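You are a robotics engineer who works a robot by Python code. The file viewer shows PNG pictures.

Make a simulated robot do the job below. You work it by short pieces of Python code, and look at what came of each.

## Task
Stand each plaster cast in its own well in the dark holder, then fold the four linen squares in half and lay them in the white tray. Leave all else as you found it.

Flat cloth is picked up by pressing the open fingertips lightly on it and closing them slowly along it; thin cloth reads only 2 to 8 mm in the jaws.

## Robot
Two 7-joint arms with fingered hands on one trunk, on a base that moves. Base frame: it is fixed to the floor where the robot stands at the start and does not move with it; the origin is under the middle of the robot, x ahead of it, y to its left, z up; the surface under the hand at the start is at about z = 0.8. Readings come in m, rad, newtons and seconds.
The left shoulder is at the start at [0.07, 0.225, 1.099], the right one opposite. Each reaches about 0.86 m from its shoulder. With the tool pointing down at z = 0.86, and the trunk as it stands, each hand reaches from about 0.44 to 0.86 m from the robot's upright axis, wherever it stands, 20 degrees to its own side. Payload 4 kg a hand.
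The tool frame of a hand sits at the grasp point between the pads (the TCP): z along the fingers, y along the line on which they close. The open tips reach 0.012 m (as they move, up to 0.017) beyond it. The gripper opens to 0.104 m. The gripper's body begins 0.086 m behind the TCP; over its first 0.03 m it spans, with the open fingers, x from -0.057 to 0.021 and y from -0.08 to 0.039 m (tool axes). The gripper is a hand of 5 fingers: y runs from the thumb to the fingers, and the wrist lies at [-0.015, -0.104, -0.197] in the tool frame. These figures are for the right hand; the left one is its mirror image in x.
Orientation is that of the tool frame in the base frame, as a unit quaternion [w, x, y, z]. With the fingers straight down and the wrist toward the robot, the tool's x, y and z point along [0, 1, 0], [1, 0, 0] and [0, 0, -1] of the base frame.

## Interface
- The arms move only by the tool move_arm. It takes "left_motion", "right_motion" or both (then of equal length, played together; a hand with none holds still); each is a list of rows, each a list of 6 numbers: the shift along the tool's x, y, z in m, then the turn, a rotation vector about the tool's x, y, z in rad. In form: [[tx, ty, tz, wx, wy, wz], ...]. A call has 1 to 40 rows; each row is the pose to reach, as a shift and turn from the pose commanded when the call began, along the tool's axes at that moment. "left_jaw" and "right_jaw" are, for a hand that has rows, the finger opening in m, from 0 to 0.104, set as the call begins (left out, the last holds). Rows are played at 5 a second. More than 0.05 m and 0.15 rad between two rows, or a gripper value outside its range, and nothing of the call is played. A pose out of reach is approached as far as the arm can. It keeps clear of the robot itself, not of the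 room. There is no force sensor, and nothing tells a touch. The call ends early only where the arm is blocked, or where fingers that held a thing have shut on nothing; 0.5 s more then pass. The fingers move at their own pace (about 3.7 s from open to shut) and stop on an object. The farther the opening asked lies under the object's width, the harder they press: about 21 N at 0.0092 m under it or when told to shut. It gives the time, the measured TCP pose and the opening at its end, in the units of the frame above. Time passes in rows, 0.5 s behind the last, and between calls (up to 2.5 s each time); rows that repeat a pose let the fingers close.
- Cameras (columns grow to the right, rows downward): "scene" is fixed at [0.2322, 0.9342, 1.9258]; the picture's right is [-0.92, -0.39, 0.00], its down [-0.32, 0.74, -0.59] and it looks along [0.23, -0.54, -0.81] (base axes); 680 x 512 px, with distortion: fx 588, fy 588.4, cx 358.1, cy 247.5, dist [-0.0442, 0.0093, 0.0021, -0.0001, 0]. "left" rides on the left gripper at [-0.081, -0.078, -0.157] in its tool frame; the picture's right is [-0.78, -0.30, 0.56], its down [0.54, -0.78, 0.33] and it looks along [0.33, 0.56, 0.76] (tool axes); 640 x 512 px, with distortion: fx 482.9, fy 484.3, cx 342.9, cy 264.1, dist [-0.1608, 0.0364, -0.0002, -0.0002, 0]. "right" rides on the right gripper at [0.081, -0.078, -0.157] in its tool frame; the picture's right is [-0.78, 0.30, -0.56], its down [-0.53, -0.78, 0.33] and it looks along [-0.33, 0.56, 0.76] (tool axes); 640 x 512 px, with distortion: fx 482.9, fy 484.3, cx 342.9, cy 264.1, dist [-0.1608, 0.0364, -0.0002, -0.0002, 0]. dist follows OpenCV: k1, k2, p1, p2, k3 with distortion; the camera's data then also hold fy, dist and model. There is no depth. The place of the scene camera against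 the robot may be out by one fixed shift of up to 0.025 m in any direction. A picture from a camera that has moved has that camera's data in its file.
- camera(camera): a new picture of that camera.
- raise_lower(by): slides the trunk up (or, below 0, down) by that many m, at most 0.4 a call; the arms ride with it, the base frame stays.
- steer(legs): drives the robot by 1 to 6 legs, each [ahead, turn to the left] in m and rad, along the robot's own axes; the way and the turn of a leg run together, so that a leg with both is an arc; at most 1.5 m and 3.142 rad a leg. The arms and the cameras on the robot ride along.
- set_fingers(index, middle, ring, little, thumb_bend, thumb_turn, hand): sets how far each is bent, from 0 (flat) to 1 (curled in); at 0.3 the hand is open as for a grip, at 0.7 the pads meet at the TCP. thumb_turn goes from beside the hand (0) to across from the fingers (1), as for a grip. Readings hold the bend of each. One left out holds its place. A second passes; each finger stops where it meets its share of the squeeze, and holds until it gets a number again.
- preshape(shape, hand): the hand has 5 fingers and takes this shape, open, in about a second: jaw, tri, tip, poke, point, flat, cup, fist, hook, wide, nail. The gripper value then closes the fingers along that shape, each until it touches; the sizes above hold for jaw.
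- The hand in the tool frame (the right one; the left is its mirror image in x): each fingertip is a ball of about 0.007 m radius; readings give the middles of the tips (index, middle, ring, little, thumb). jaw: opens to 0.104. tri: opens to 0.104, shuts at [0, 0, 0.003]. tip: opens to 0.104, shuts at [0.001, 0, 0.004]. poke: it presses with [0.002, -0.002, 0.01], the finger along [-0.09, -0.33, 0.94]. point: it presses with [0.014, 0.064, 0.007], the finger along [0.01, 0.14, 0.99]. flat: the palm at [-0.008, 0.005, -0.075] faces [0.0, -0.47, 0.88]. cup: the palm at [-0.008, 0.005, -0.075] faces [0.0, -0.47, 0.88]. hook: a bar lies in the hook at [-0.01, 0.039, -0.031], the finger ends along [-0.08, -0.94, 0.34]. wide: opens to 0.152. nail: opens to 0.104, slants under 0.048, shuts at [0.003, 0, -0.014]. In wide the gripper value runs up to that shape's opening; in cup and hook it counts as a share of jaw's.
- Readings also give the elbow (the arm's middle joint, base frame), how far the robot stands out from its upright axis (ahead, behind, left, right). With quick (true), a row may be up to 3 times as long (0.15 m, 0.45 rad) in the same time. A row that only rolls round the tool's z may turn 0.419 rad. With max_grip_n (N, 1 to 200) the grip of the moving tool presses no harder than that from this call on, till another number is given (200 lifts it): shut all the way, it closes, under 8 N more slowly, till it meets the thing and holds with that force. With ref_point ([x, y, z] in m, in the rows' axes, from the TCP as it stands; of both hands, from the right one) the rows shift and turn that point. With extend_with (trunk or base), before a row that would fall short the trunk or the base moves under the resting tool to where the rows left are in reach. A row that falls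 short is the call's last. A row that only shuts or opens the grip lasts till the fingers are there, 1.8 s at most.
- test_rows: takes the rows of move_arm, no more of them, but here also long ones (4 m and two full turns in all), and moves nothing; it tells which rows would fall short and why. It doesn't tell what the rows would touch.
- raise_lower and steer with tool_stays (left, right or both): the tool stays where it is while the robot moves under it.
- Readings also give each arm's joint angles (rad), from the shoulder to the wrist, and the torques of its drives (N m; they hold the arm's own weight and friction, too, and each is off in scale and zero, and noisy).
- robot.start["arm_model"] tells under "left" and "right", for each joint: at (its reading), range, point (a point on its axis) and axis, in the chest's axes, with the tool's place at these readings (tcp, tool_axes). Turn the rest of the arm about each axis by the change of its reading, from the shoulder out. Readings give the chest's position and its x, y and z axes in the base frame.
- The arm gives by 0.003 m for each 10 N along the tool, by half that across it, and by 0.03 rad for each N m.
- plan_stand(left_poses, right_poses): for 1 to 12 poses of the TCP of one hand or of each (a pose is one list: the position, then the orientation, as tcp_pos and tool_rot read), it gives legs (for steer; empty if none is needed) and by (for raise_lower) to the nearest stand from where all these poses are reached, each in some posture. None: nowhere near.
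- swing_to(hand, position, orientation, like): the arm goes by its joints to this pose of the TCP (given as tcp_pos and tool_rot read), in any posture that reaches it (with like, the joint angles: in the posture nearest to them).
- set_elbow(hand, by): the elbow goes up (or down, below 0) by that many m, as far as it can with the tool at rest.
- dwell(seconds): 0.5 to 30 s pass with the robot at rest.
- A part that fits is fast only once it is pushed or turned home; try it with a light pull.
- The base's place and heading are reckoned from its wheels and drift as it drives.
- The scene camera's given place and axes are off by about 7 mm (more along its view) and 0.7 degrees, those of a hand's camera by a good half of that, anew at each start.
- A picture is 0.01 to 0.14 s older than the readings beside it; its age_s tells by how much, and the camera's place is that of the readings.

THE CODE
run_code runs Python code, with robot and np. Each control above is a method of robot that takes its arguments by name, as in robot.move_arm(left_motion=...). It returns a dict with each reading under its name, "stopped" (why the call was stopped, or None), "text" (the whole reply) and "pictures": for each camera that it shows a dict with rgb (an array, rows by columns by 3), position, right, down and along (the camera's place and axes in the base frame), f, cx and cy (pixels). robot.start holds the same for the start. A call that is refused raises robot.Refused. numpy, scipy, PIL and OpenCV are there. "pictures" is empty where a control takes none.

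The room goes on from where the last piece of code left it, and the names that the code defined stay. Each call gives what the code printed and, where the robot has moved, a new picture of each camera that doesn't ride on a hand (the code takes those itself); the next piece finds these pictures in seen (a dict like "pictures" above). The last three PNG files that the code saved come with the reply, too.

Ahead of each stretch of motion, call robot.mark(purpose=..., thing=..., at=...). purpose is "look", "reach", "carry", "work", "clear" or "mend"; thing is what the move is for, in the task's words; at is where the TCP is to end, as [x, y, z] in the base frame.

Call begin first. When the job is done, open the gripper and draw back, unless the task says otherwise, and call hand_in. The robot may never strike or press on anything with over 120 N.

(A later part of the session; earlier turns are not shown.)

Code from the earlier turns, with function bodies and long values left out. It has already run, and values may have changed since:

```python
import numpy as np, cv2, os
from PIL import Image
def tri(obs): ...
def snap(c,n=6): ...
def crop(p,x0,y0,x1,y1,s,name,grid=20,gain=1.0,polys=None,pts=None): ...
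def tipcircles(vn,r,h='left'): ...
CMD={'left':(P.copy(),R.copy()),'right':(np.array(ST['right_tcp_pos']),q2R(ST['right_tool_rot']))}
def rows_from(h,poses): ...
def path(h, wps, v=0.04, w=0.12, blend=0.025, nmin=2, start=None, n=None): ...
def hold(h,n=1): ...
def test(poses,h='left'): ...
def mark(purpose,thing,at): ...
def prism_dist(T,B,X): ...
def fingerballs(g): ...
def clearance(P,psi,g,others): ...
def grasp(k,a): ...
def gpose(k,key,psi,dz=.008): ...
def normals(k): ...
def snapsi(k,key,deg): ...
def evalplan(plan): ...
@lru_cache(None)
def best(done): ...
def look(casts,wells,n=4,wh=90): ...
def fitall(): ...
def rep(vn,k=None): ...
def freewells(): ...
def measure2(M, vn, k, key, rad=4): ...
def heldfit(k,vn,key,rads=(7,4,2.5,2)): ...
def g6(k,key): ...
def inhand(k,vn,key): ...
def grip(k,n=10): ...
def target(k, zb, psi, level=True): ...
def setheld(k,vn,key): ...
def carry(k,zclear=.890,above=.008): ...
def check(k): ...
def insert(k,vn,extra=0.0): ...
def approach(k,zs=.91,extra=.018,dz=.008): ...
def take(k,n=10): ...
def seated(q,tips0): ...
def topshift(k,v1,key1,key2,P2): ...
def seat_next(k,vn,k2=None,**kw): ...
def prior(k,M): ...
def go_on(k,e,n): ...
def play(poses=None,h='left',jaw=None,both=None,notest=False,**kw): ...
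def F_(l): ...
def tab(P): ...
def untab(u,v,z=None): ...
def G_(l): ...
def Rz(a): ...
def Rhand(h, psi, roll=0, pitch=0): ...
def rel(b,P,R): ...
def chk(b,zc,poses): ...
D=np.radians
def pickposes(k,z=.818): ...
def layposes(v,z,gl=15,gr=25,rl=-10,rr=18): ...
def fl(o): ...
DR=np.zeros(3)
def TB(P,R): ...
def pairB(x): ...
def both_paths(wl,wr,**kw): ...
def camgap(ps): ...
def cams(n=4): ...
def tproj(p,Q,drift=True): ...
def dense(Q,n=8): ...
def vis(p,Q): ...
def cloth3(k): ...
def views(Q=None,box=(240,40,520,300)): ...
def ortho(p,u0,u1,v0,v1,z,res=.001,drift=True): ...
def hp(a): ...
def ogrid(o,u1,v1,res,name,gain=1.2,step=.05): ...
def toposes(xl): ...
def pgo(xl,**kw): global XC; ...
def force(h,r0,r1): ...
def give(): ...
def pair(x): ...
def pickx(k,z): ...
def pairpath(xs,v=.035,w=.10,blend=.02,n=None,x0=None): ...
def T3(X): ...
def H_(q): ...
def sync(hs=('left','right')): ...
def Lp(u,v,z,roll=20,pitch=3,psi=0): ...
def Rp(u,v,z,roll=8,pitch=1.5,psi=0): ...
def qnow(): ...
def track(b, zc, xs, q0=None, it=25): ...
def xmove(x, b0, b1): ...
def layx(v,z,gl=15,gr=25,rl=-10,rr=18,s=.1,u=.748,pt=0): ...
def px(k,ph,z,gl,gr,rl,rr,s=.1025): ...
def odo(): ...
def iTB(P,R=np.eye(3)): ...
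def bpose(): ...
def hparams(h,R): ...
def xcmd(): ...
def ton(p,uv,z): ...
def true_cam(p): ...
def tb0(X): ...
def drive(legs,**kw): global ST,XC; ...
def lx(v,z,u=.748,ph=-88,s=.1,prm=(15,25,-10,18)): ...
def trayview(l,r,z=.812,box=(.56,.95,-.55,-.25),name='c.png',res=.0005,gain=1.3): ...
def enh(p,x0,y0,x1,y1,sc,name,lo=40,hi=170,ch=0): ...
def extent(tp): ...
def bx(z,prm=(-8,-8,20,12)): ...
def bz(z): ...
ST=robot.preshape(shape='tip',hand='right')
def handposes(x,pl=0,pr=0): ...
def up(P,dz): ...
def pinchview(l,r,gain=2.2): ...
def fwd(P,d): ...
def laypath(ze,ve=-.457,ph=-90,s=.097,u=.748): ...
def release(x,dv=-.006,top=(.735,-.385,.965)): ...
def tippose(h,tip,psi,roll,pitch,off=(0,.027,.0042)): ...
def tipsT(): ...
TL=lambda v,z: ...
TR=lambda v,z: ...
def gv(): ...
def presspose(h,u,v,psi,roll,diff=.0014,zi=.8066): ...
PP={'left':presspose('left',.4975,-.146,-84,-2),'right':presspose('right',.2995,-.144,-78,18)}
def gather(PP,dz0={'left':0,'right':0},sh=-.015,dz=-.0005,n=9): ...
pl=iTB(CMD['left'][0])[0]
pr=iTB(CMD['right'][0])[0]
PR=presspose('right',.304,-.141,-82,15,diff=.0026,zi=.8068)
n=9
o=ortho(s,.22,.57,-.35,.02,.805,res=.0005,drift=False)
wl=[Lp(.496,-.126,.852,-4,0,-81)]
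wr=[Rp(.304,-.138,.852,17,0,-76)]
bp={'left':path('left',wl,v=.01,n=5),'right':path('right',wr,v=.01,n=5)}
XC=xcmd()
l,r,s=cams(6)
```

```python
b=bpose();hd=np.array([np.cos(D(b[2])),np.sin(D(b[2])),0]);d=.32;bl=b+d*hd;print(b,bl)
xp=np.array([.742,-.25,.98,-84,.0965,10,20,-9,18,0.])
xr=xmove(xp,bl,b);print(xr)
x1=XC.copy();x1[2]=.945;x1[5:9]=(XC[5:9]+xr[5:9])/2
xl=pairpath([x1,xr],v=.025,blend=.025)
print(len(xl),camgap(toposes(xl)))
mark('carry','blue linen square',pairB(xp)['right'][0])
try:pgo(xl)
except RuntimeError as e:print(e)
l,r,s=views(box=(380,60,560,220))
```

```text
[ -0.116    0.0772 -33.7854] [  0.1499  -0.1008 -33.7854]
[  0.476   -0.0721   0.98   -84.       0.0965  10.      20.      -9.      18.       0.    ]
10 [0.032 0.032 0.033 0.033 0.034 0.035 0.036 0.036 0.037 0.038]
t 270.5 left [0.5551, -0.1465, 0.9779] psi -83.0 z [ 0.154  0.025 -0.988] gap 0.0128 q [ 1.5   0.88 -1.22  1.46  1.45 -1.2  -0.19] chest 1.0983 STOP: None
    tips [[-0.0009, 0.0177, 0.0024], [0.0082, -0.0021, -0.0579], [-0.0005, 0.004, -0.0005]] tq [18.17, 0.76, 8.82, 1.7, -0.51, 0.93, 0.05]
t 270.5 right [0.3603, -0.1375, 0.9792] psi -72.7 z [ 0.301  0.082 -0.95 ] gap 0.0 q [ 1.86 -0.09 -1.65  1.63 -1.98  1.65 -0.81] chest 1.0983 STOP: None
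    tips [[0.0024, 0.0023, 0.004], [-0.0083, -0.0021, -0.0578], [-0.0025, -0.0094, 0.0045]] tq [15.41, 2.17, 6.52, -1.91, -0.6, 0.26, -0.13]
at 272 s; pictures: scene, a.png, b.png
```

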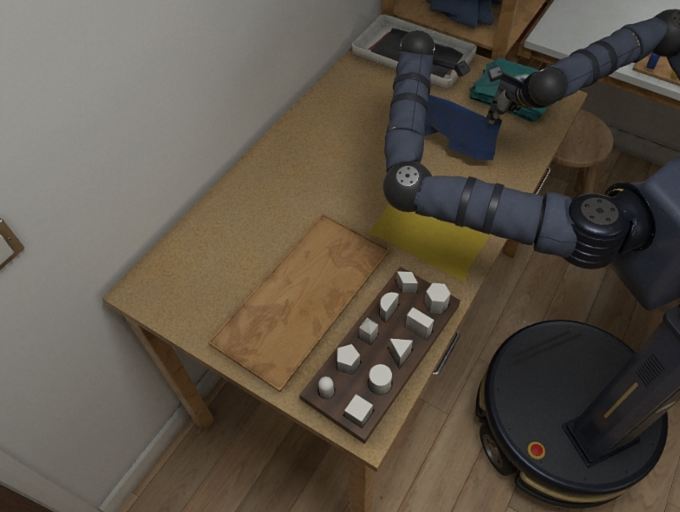

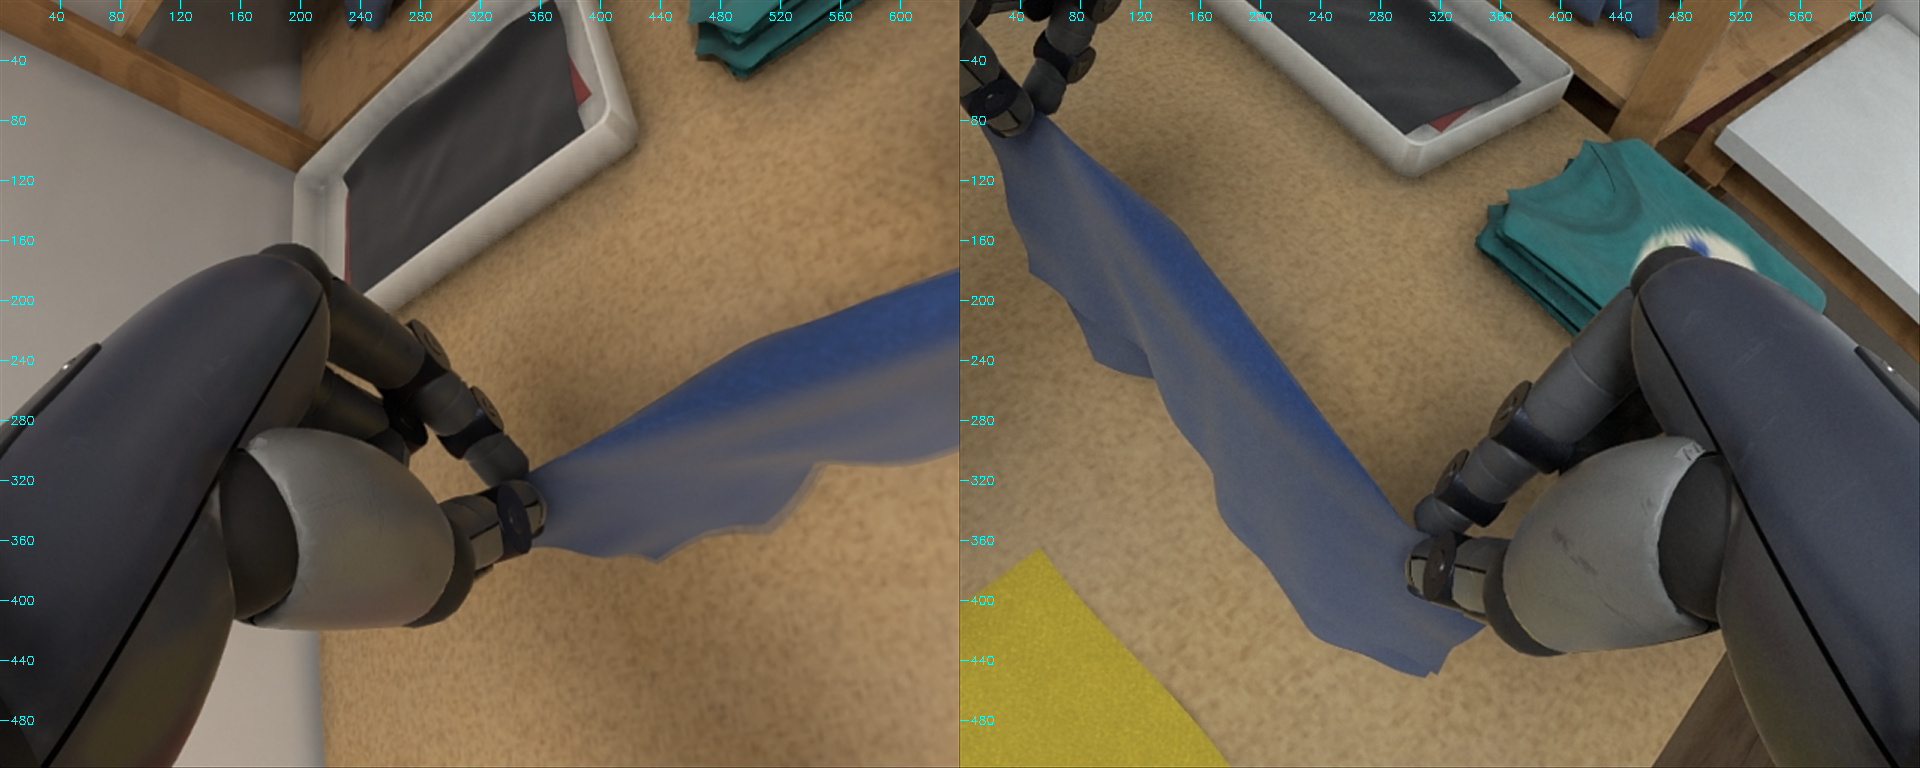

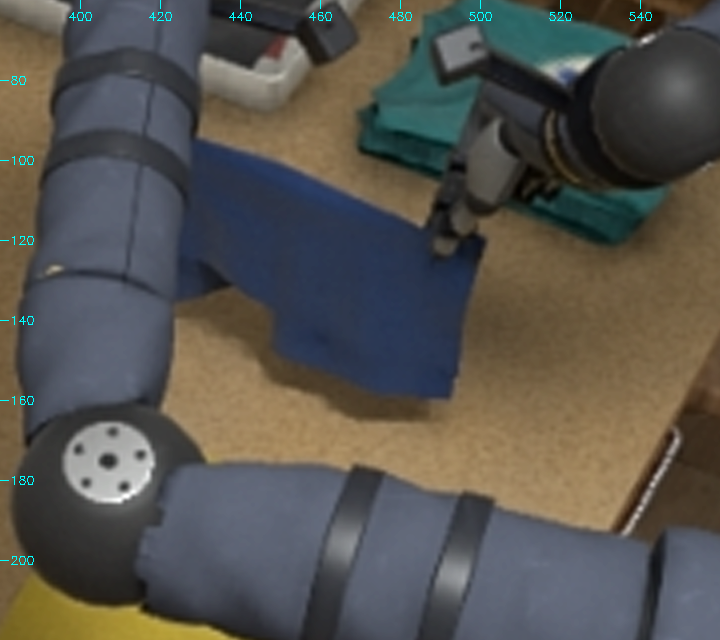

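```python
l,r,s=cams(10)
crop(r,0,60,380,470,3,'a.png',gain=1.9)
crop(l,330,160,640,400,4,'b.png',gain=1.9)
crop(s,405,85,510,170,12,'c.png',grid=10,gain=2.4)
```

```text
at 272 s; pictures: a.png, b.png, c.png
```

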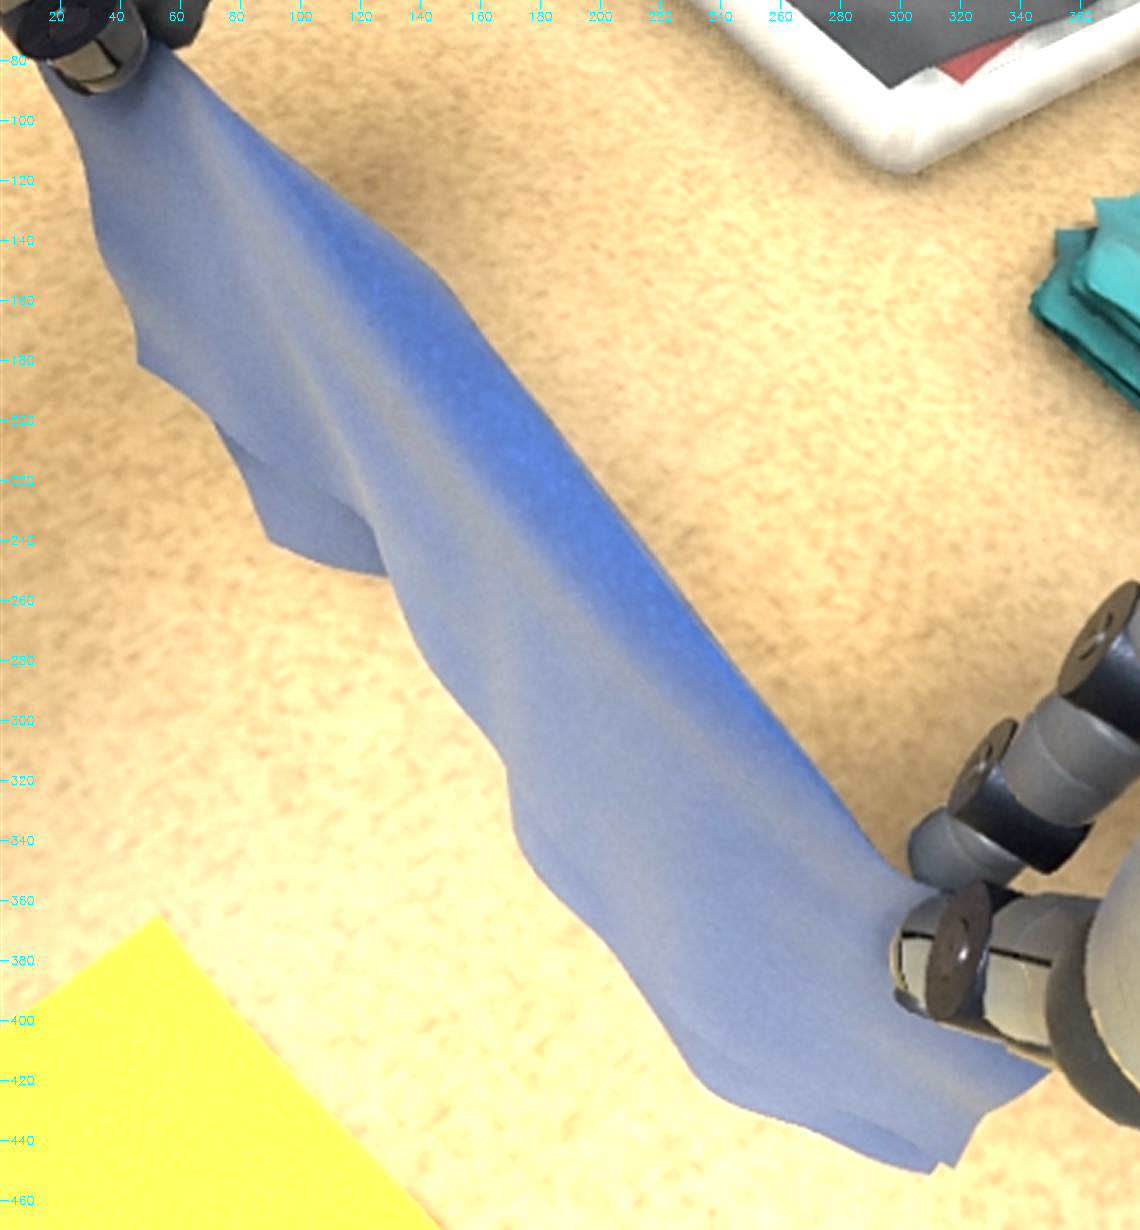

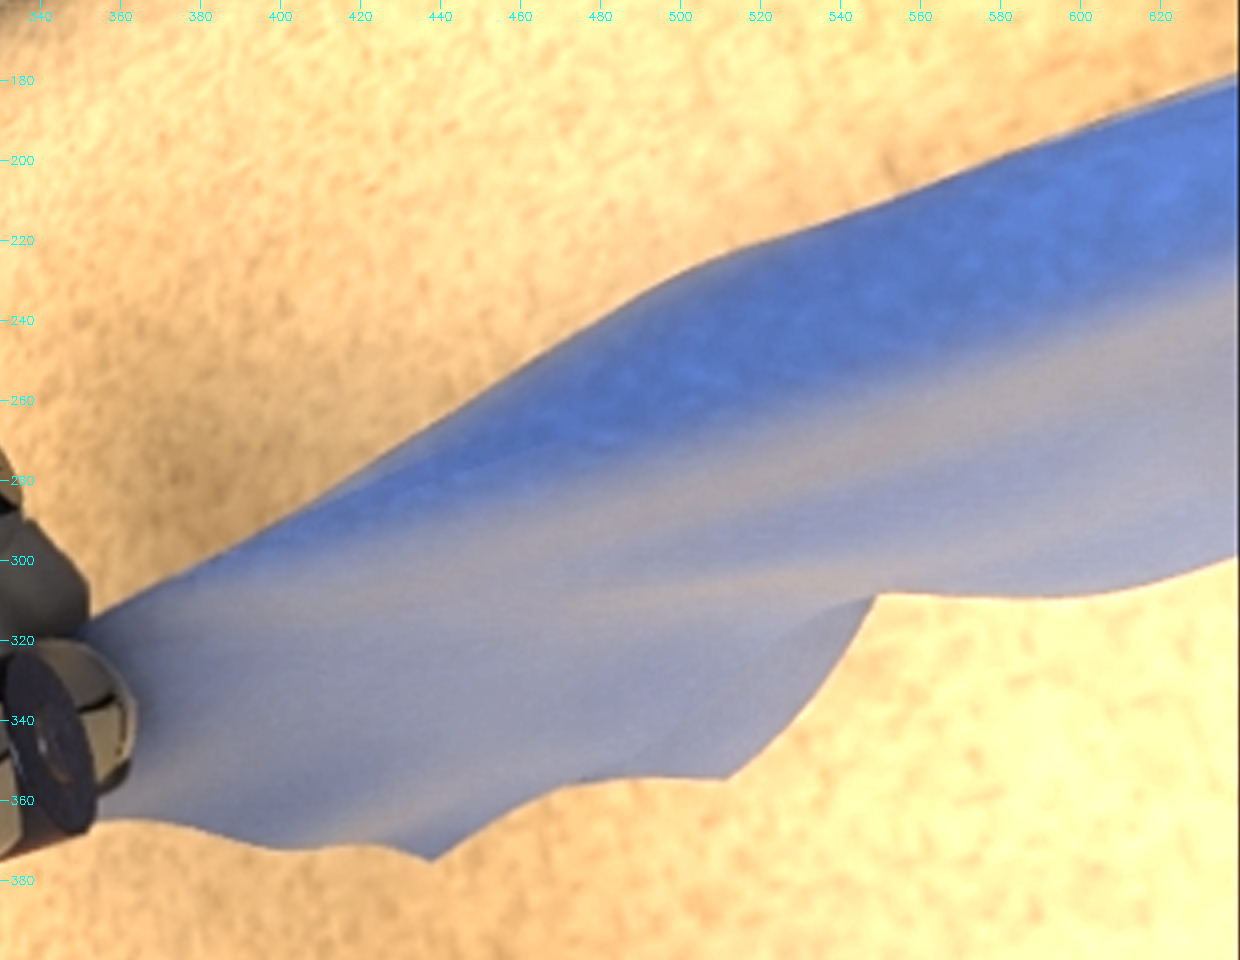

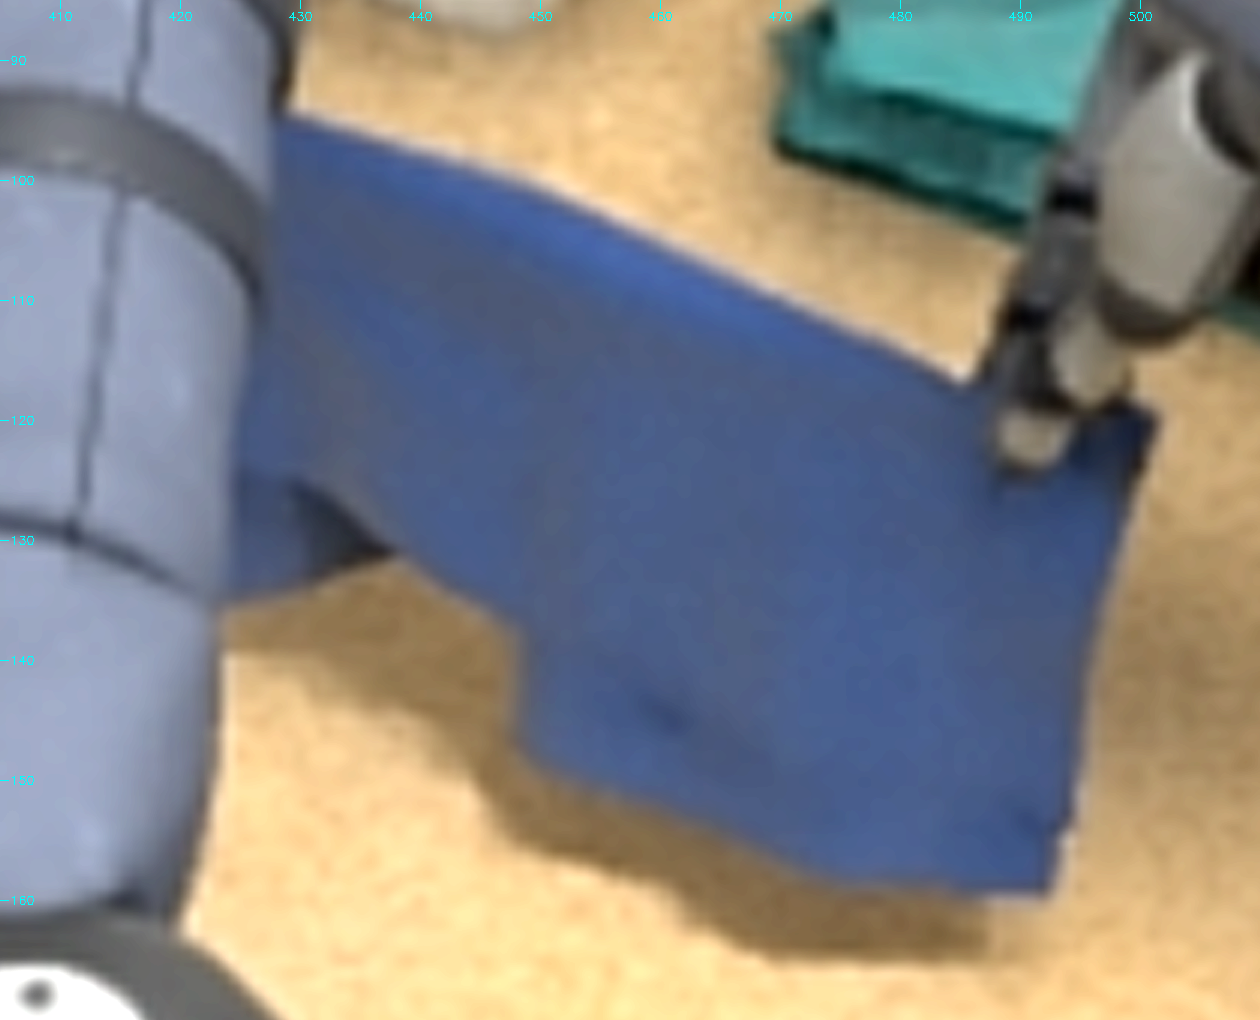

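```python
rt,lt=true_cam(r),true_cam(l)
for nm,obs in {'top far':[(rt,(46,181)),(lt,(438,375))],'bot far':[(rt,(90,240)),(lt,(512,354))],
  'near a':[(rt,(318,449)),(s,(494,154))],'near b':[(rt,(310,451)),(s,(492.5,159.5))],'near a2':[(rt,(318,449)),(s,(492.5,159.5))],
  'n1':[(rt,(168,314)),(s,(448.5,138))],'n2':[(rt,(175,345)),(s,(449,149))],'n3':[(rt,(237,424)),(s,(473,158))],'n4':[(rt,(124,235)),(s,(430,125))],'n5':[(rt,(129,252)),(s,(438,131))],'fold end':[(rt,(351,416)),(s,(501.5,120))]}.items():
    X,e=tri([(p,np.array([uv],float)) for p,uv in obs]);print(nm,tb0(X).round(3),np.round(e,4))
print(tipsT())
a=snap('right',1)['f32'];b_=snap('right',1)['f32'];print(np.abs(cv2.GaussianBlur(a-b_,(0,0),2)).max())
```

```text
top far [ 0.586 -0.06   0.887] [0.0001 0.0001]
bot far [ 0.559 -0.069  0.843] [0.0002 0.0002]
near a [ 0.351 -0.083  0.877] [0.0011 0.0011]
near b [ 0.352 -0.085  0.855] [0.0009 0.0009]
near a2 [ 0.351 -0.09   0.852] [0.003 0.003]
n1 [ 0.469 -0.07   0.879] [0.0017 0.0017]
n2 [ 0.462 -0.068  0.845] [0.0024 0.0024]
n3 [ 0.394 -0.063  0.856] [0.0013 0.0013]
n4 [ 0.527 -0.079  0.885] [0.0023 0.0023]
n5 [ 0.505 -0.072  0.889] [0.0045 0.0045]
fold end [ 0.354 -0.065  0.999] [0.004 0.004]
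{'left': [array([ 0.5756, -0.077 ,  0.9753]), array([ 0.5718, -0.0639,  0.9783])], 'right': [array([ 0.3816, -0.0816,  0.9762]), array([ 0.3724, -0.0731,  0.974 ])]}
26.179045
at 272 s; pictures: none, as the robot has not moved
```

```python
x0=XC.copy()
def offs(L):
    out=[]
    for du,dv,dz in L:
        x=x0.copy();x[:3]+=[du,dv,dz];out.append(x)
    return out
xl=offs([(0,.022,0),(0,-.022,0),(0,0,0),(0,.024,0),(0,-.024,0),(0,0,0),(0,0,0),(0,0,0)])
mark('mend','blue linen square',pairB(x0)['right'][0])
try:pgo(xl)
except RuntimeError as e:print(e)
l,r,s=cams(6)
crop(r,0,60,380,512,2.6,'a.png',gain=1.9)
crop(s,405,85,510,170,10,'c.png',grid=10,gain=2.4)
```

```text
t 275.1 left [0.5544, -0.1474, 0.9787] psi -83.0 z [ 0.154  0.025 -0.988] gap 0.0128 q [ 1.52  0.88 -1.25  1.46  1.46 -1.2  -0.18] chest 1.0963 STOP: None
    tips [[-0.0009, 0.0177, 0.0024], [0.0082, -0.0021, -0.0579], [-0.0005, 0.004, -0.0005]] tq [18.3, 0.02, 8.65, 2.01, -0.42, 0.93, 0.21]
t 275.1 right [0.3599, -0.1391, 0.9788] psi -73.0 z [ 0.303  0.084 -0.949] gap 0.0 q [ 1.86 -0.08 -1.64  1.63 -1.98  1.66 -0.81] chest 1.0963 STOP: None
    tips [[0.0019, 0.004, 0.0044], [-0.0083, -0.0031, -0.0562], [-0.0018, -0.0076, 0.0041]] tq [15.11, 1.81, 6.8, -2.07, -0.63, 0.2, -0.12]
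at 277 s; pictures: scene, a.png, c.png
```

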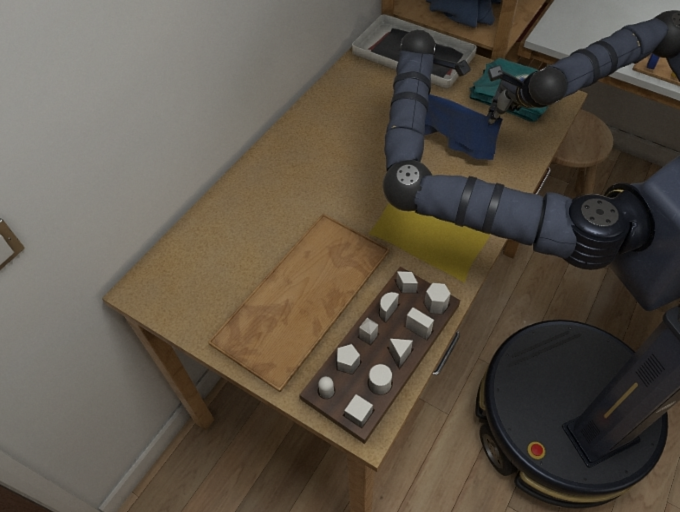

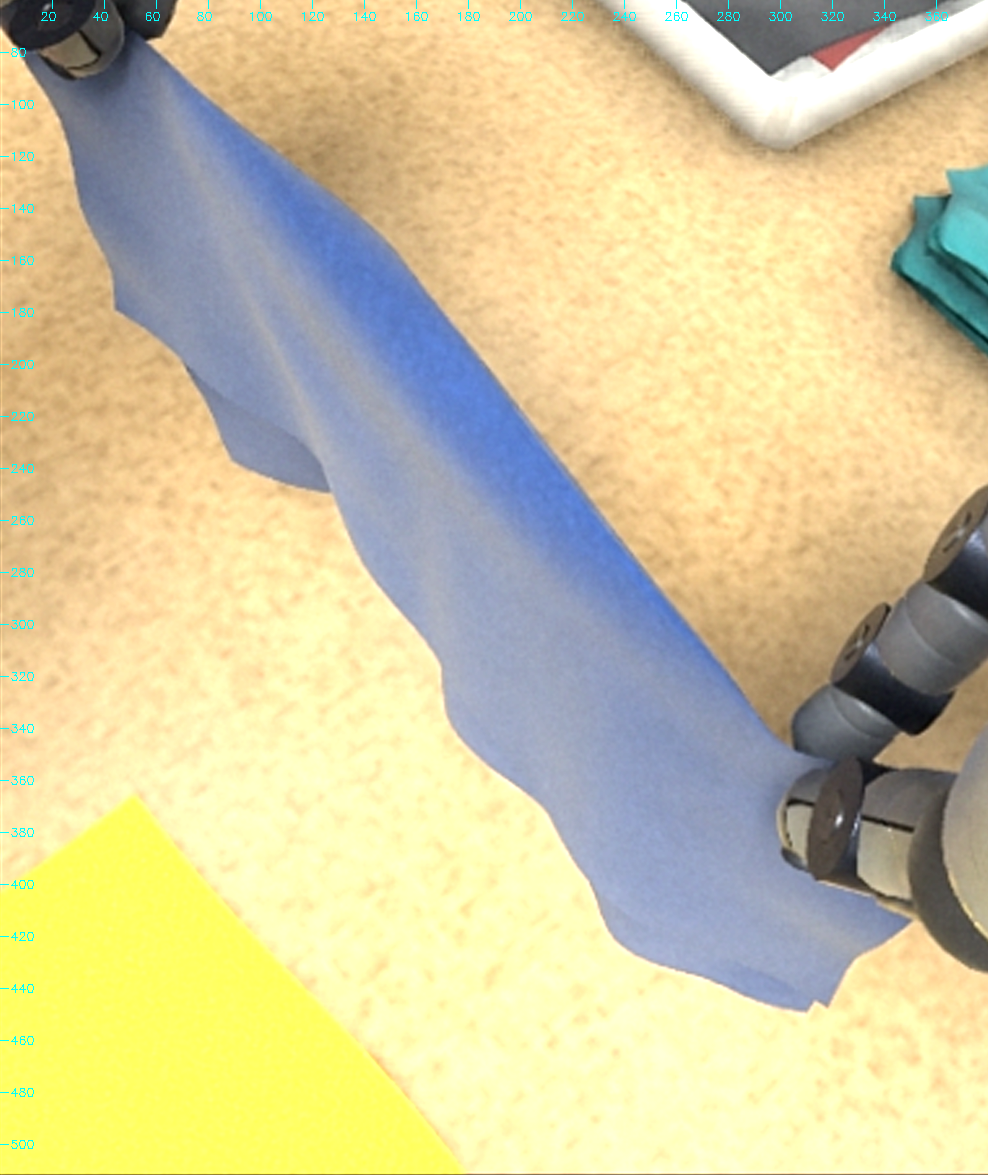

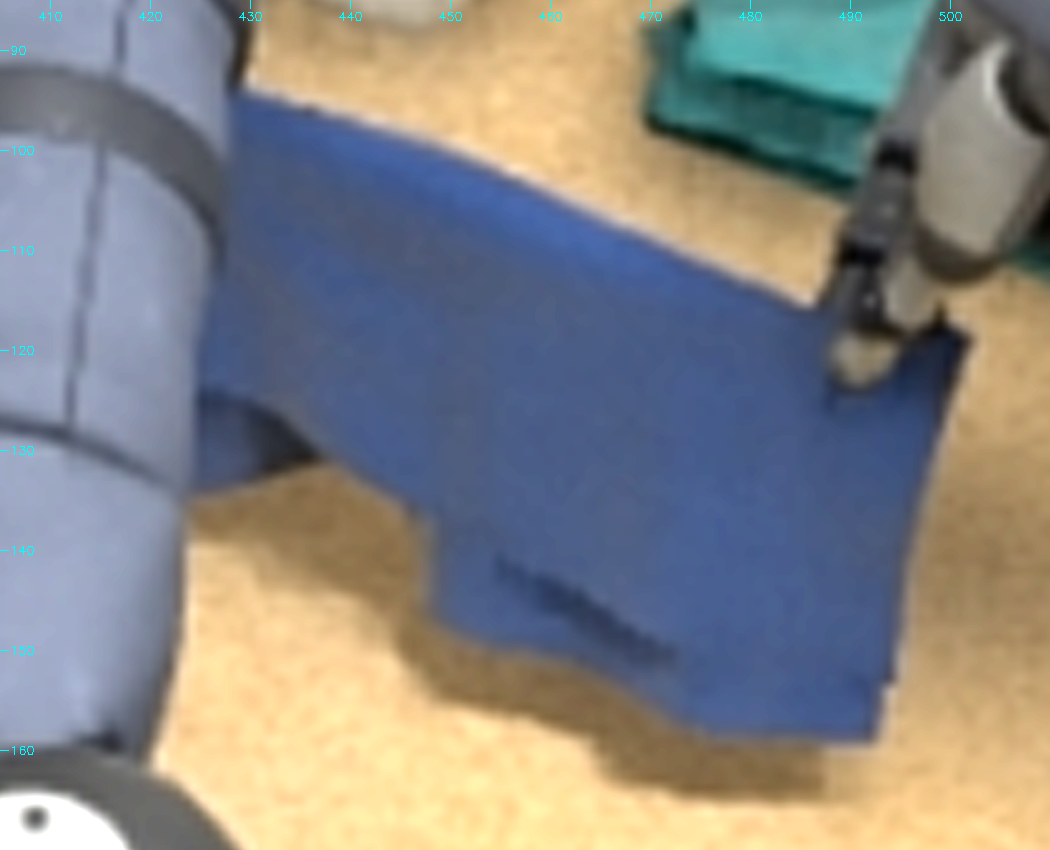

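```python
x1=XC.copy();x1[4]+=.003
mark('mend','blue linen square',pairB(x1)['right'][0])
try:pgo(pairpath([x1],n=3))
except RuntimeError as e:print(e)
give();print(tipsT())
l,r,s=cams(6)
crop(r,0,60,380,512,2.6,'a.png',gain=1.9)
crop(s,405,85,510,170,10,'c.png',grid=10,gain=2.4)
```

```text
t 278.4 left [0.5564, -0.1476, 0.9782] psi -83.1 z [ 0.152  0.025 -0.988] gap 0.0128 q [ 1.52  0.88 -1.25  1.45  1.47 -1.2  -0.2 ] chest 1.0963 STOP: None
    tips [[-0.0009, 0.0177, 0.0024], [0.0082, -0.0021, -0.0579], [-0.0005, 0.004, -0.0005]] tq [18.42, 1.06, 8.88, 1.18, -0.83, 1.01, 0.04]
t 278.4 right [0.3579, -0.139, 0.9795] psi -73.0 z [ 0.305  0.084 -0.949] gap 0.0 q [ 1.86 -0.08 -1.64  1.64 -1.98  1.66 -0.81] chest 1.0963 STOP: None
    tips [[0.004, 0.0036, 0.0039], [-0.0076, -0.0022, -0.0584], [-0.0013, -0.0091, 0.0041]] tq [15.0, 1.65, 6.76, -1.75, -0.18, 0.55, -0.22]
left give mm [-2.1331  1.2681 -1.8   ] tip z [0.9756 1.0367 0.9786]
right give mm [-1.8879 -0.1999 -0.5   ] tip z [0.9771 1.0325 0.9751]
{'left': [array([ 0.577 , -0.0779,  0.9756]), array([ 0.5732, -0.0647,  0.9786])], 'right': [array([ 0.3814, -0.084 ,  0.9771]), array([ 0.3713, -0.0748,  0.9751])]}
at 279 s; pictures: scene, a.png, c.png
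```

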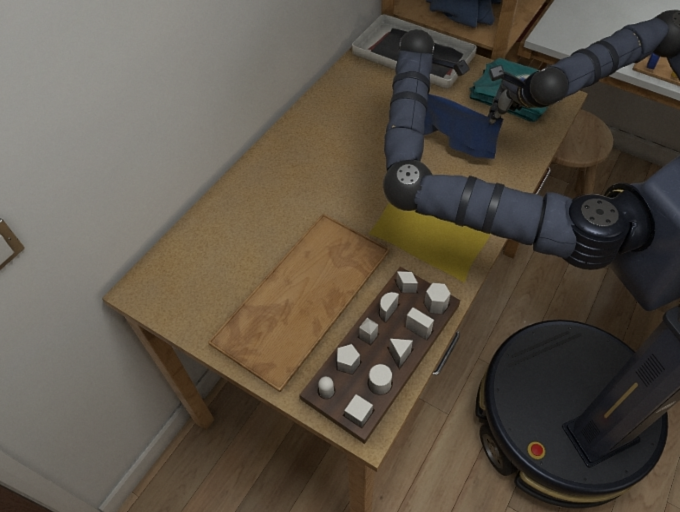

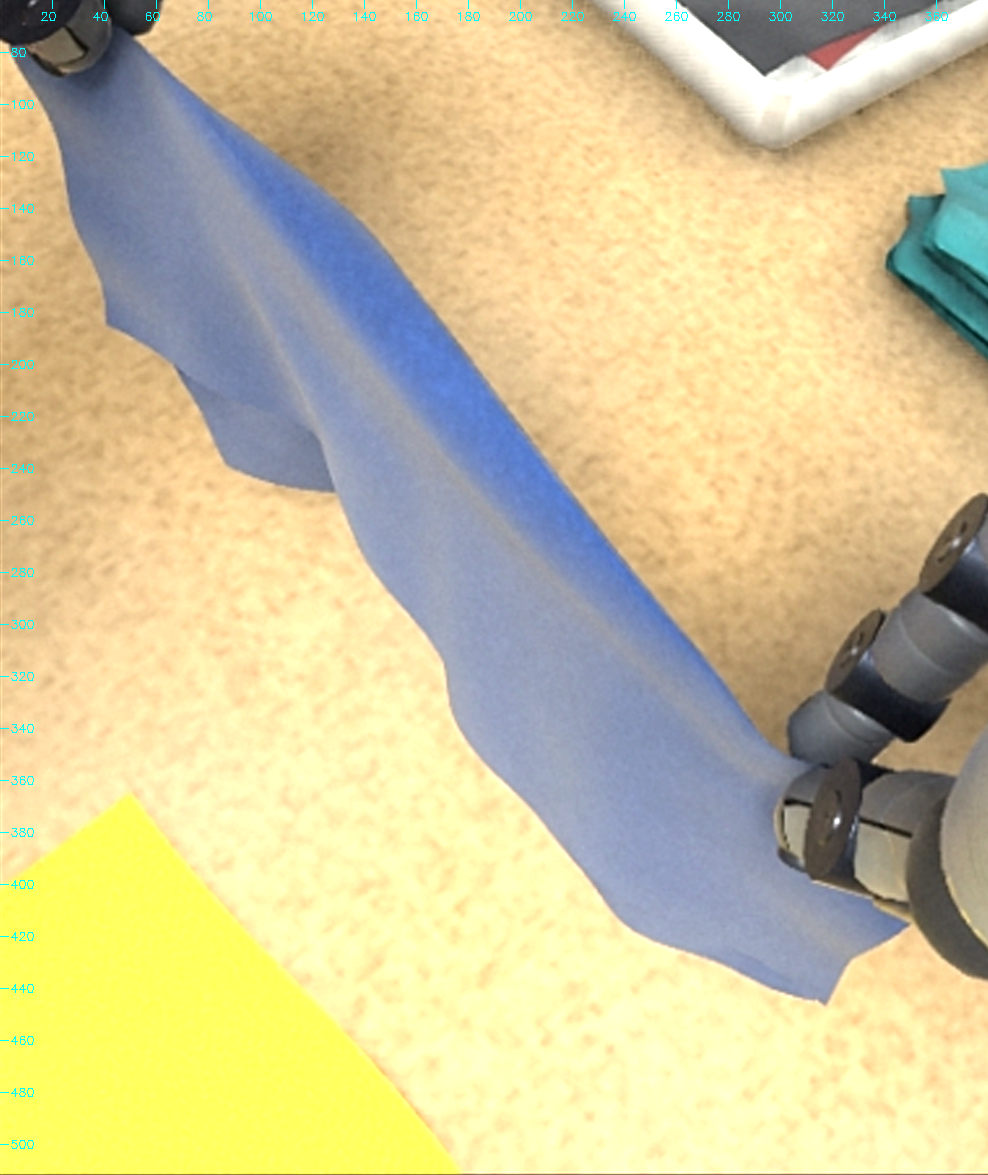

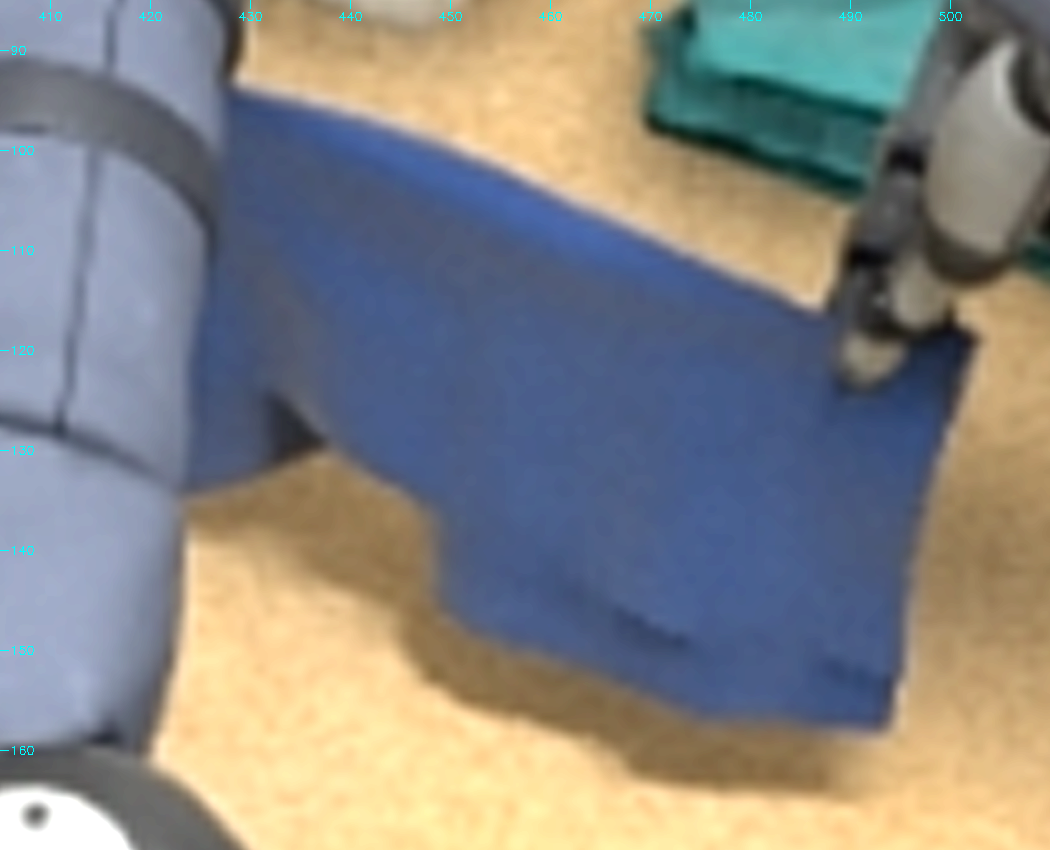

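```python
x1=XC.copy();x1[4]=.0965;x1[5]=-8;x1[6]=6;x1[7]=-11;x1[8]=18
xl=pairpath([x1],w=.08);print(camgap(toposes(xl)))
mark('mend','blue linen square',pairB(x1)['right'][0])
try:pgo(xl)
except RuntimeError as e:print(e)
give();print(tipsT())
l,r,s=cams(6)
crop(r,0,60,380,512,2.6,'a.png',gain=1.9)
crop(l,300,160,640,460,3,'b.png',gain=1.9)
crop(s,405,85,510,170,10,'c.png',grid=10,gain=2.4)
```

```text
[0.041 0.038 0.036 0.035 0.035 0.035]
t 281.6 left [0.5547, -0.1471, 0.9784] psi -100.8 z [ 0.193 -0.034 -0.981] gap 0.0128 q [ 1.49  0.87 -1.19  1.37  1.64 -1.23 -0.61] chest 1.0963 STOP: None
    tips [[-0.0009, 0.0177, 0.0024], [0.0082, -0.0021, -0.0579], [-0.0005, 0.004, -0.0005]] tq [18.05, 0.77, 8.4, 2.78, 0.01, 0.87, 0.13]
t 281.6 right [0.3607, -0.1384, 0.9794] psi -86.8 z [ 0.316  0.011 -0.949] gap 0.0 q [ 1.86 -0.18 -1.64  1.51 -1.92  1.79 -0.64] chest 1.0963 STOP: None
    tips [[0.002, 0.0036, 0.0041], [-0.008, -0.0028, -0.0564], [-0.0019, -0.009, 0.0039]] tq [14.49, 1.8, 6.6, -2.92, -0.67, 0.22, -0.12]
left give mm [-0.8369  1.6163 -1.6   ] tip z [0.9758 1.0368 0.9788]
right give mm [-2.0841  0.5519 -0.6   ] tip z [0.9762 1.0304 0.975 ]
{'left': [array([ 0.5699, -0.0782,  0.9758]), array([ 0.5702, -0.0645,  0.9788])], 'right': [array([ 0.3818, -0.0848,  0.9762]), array([ 0.3755, -0.0733,  0.975 ])]}
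at 282 s; pictures: scene, a.png, b.png, c.png
```

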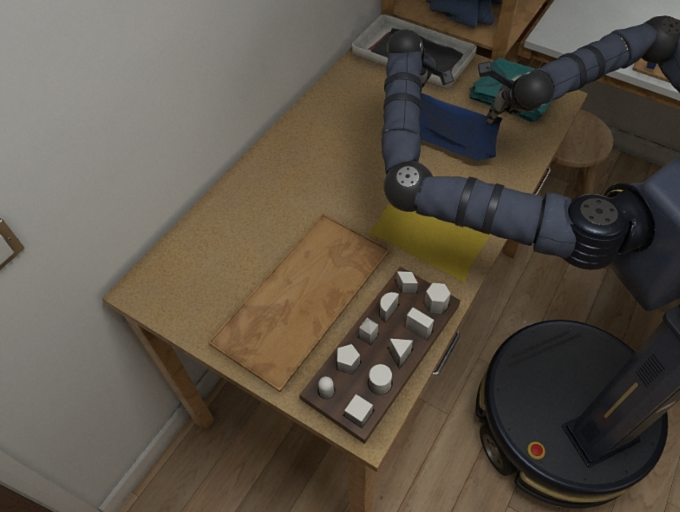

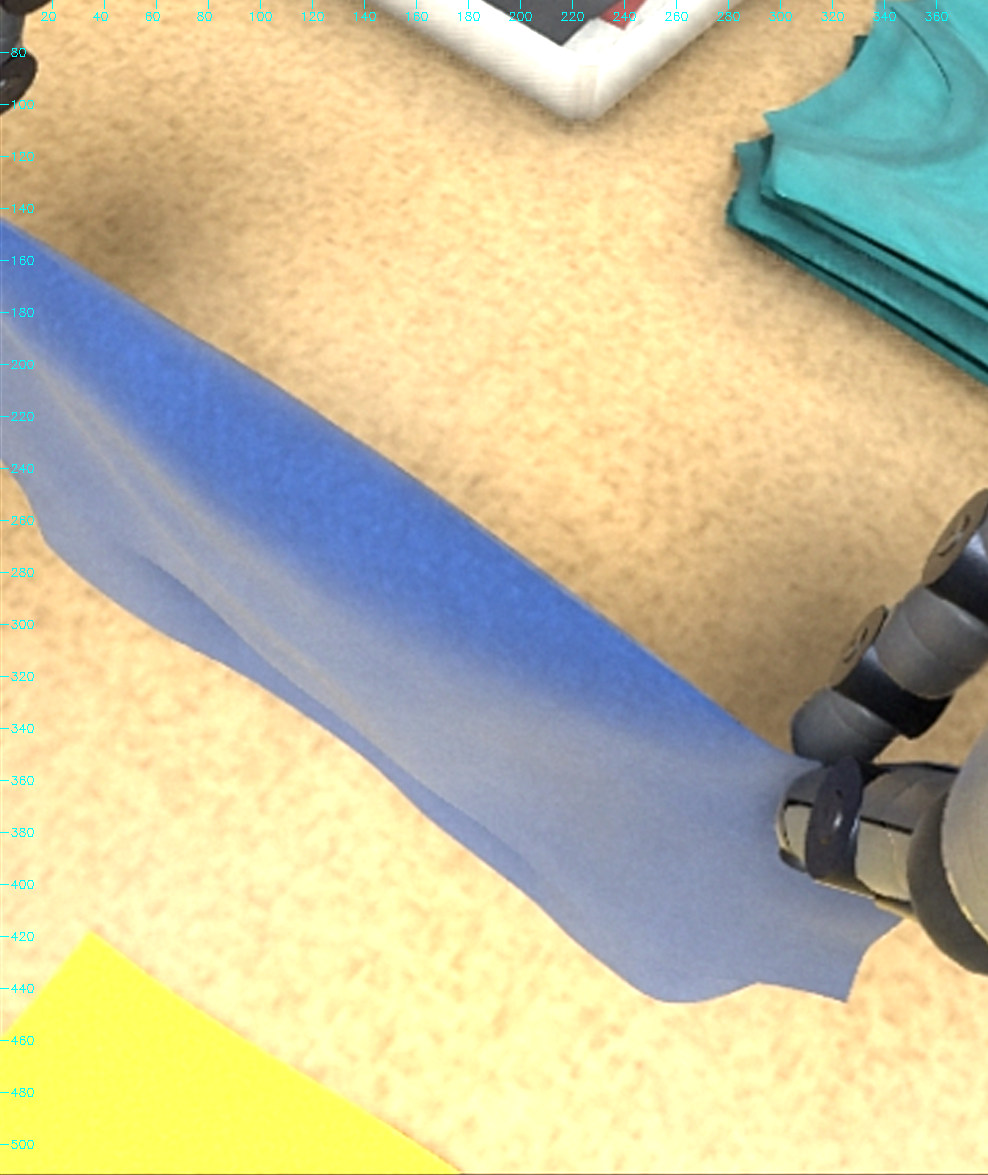

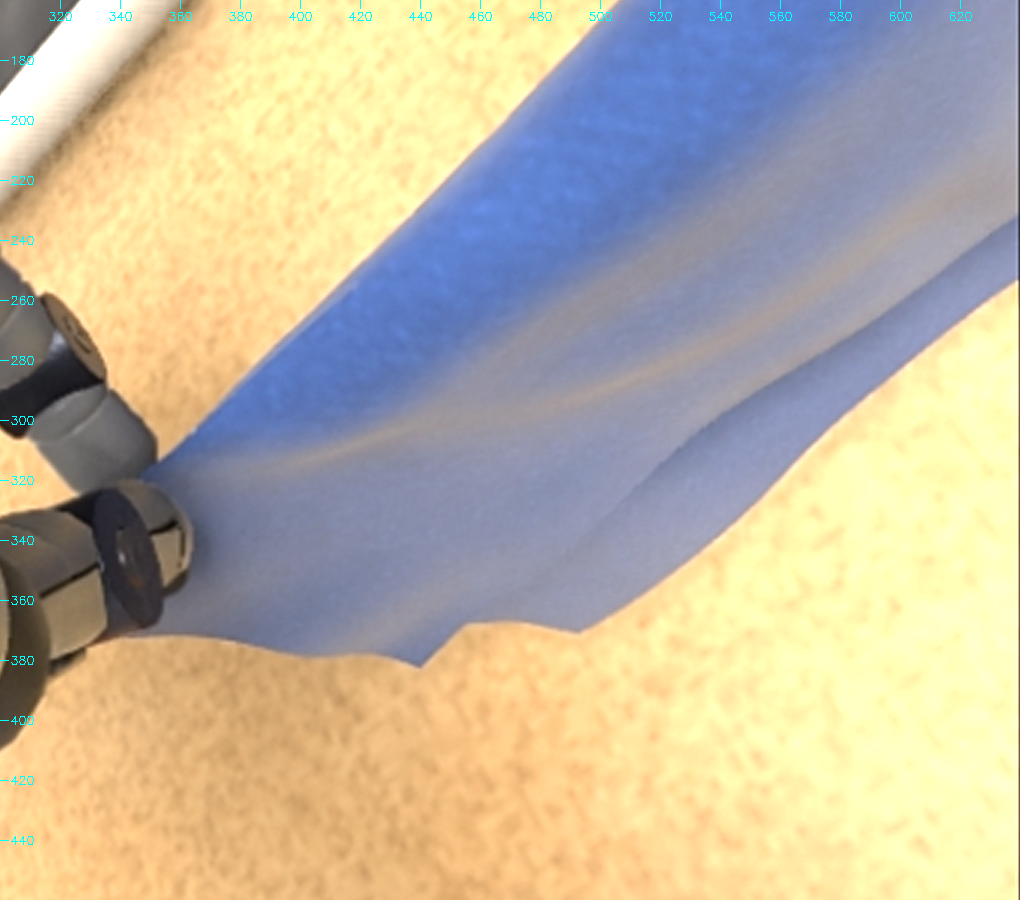

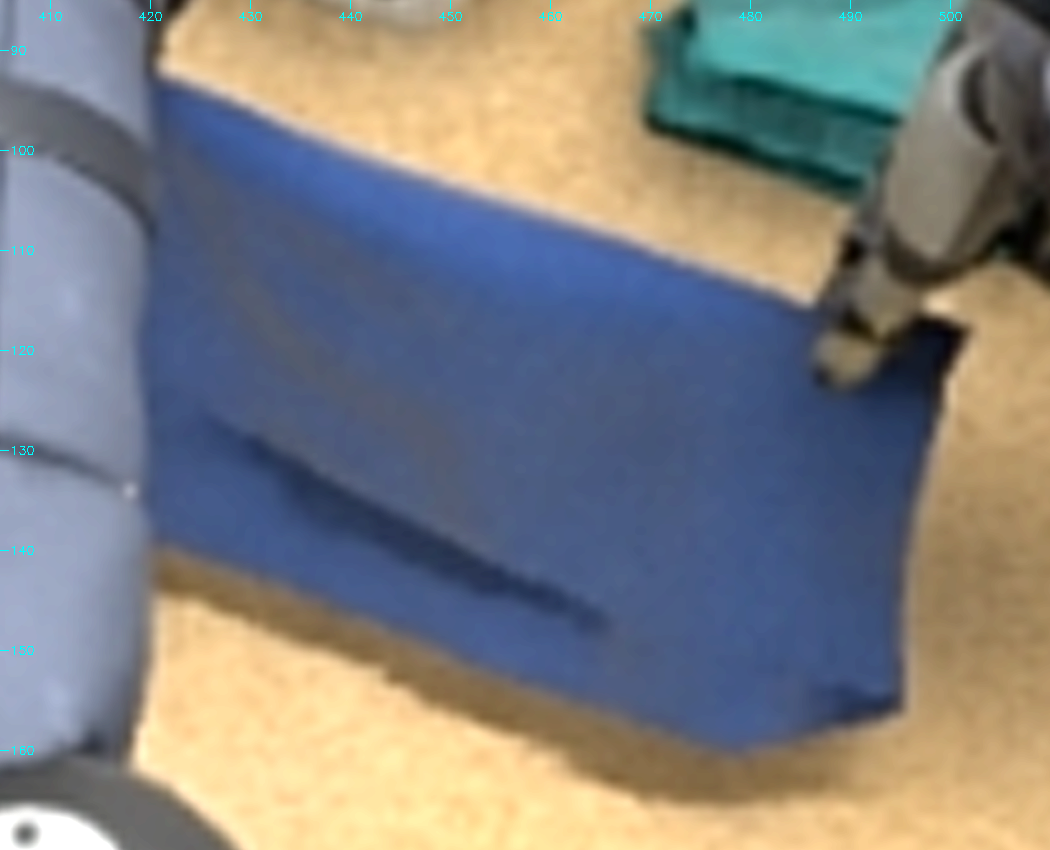

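```python
b=bpose();hd=np.array([np.cos(D(b[2])),np.sin(D(b[2])),0])
def lb(v,z,u=.748):return np.array([u,v,z,-84,.098,-5,12,-12,18,0.])
for d in(.32,.335,.35):
    bl=b+d*hd;xs=[xmove(XC,b,bl),lb(-.285,.935),lb(-.345,.912),lb(-.42,.882),lb(-.455,.83),lb(-.462,.83)]
    o,q=track(bl,1.098,xs,it=40)
    tp=toposes([xmove(x,bl,b) for x in xs])
    print(d,bl.round(3),xs[0][:3].round(3),'L',np.round([r_['left'][0] for r_ in o],2),'R',np.round([r_['right'][0] for r_ in o],2),camgap(tp).min(),robot.test_rows(**{h+'_motion':rows_from(h,tp[h]) for h in tp})['text'][:22],extent(toposes(xs))['left'][1])
```

```text
0.32 [  0.15   -0.101 -33.785] [ 0.742 -0.25   0.98 ] L [0.78 0.89 0.94 0.76 0.55 0.48] R [0.21 0.31 0.44 0.59 0.56 0.59] 0.035 every row is in reach
 [ 0.893 -0.141  1.188]
0.335 [  0.162  -0.109 -33.785] [ 0.754 -0.258  0.98 ] L [0.78 0.89 0.94 0.81 0.66 0.63] R [0.21 0.31 0.44 0.58 0.55 0.58] 0.035 every row is in reach
 [ 0.896 -0.149  1.188]
0.35 [  0.175  -0.117 -33.785] [ 0.767 -0.267  0.98 ] L [0.78 0.9  0.94 0.86 0.73 0.7 ] R [0.21 0.3  0.44 0.57 0.54 0.56] 0.035 every row is in reach
 [ 0.909 -0.157  1.188]
at 282 s; pictures: scene
```

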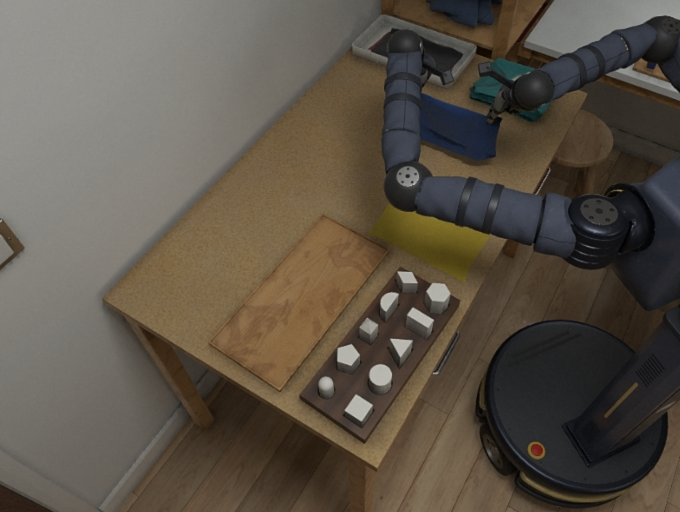

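```python
mark('carry','blue linen square',pairB(lb(-.255,.98))['right'][0])
drive([[.338,0]])
DR[:]=[.008,.004,0];XC=xcmd()
l,r,s=cams(8)
a=crop(l,0,0,640,512,1.5,'a.png',grid=40,gain=1.5);b_=crop(r,0,0,640,512,1.5,'a.png',grid=40,gain=1.5);Image.fromarray(np.hstack([a,b_])).save('a.png')
trayview(l,r,.816,gain=1.6)
```

```text
left cmd-meas mm [ 0.8 -1.6  1.8]
right cmd-meas mm [ 2.4 -0.7  1.6]
t 284.5 stop None odo [ 0.1473 -0.1356 -0.743 ] table [  0.167  -0.112 -33.671] XC [  0.758  -0.257   0.98  -83.838   0.096  -8.      6.    -11.     18.     -0.   ]
at 285 s; pictures: scene, a.png, c.png
```

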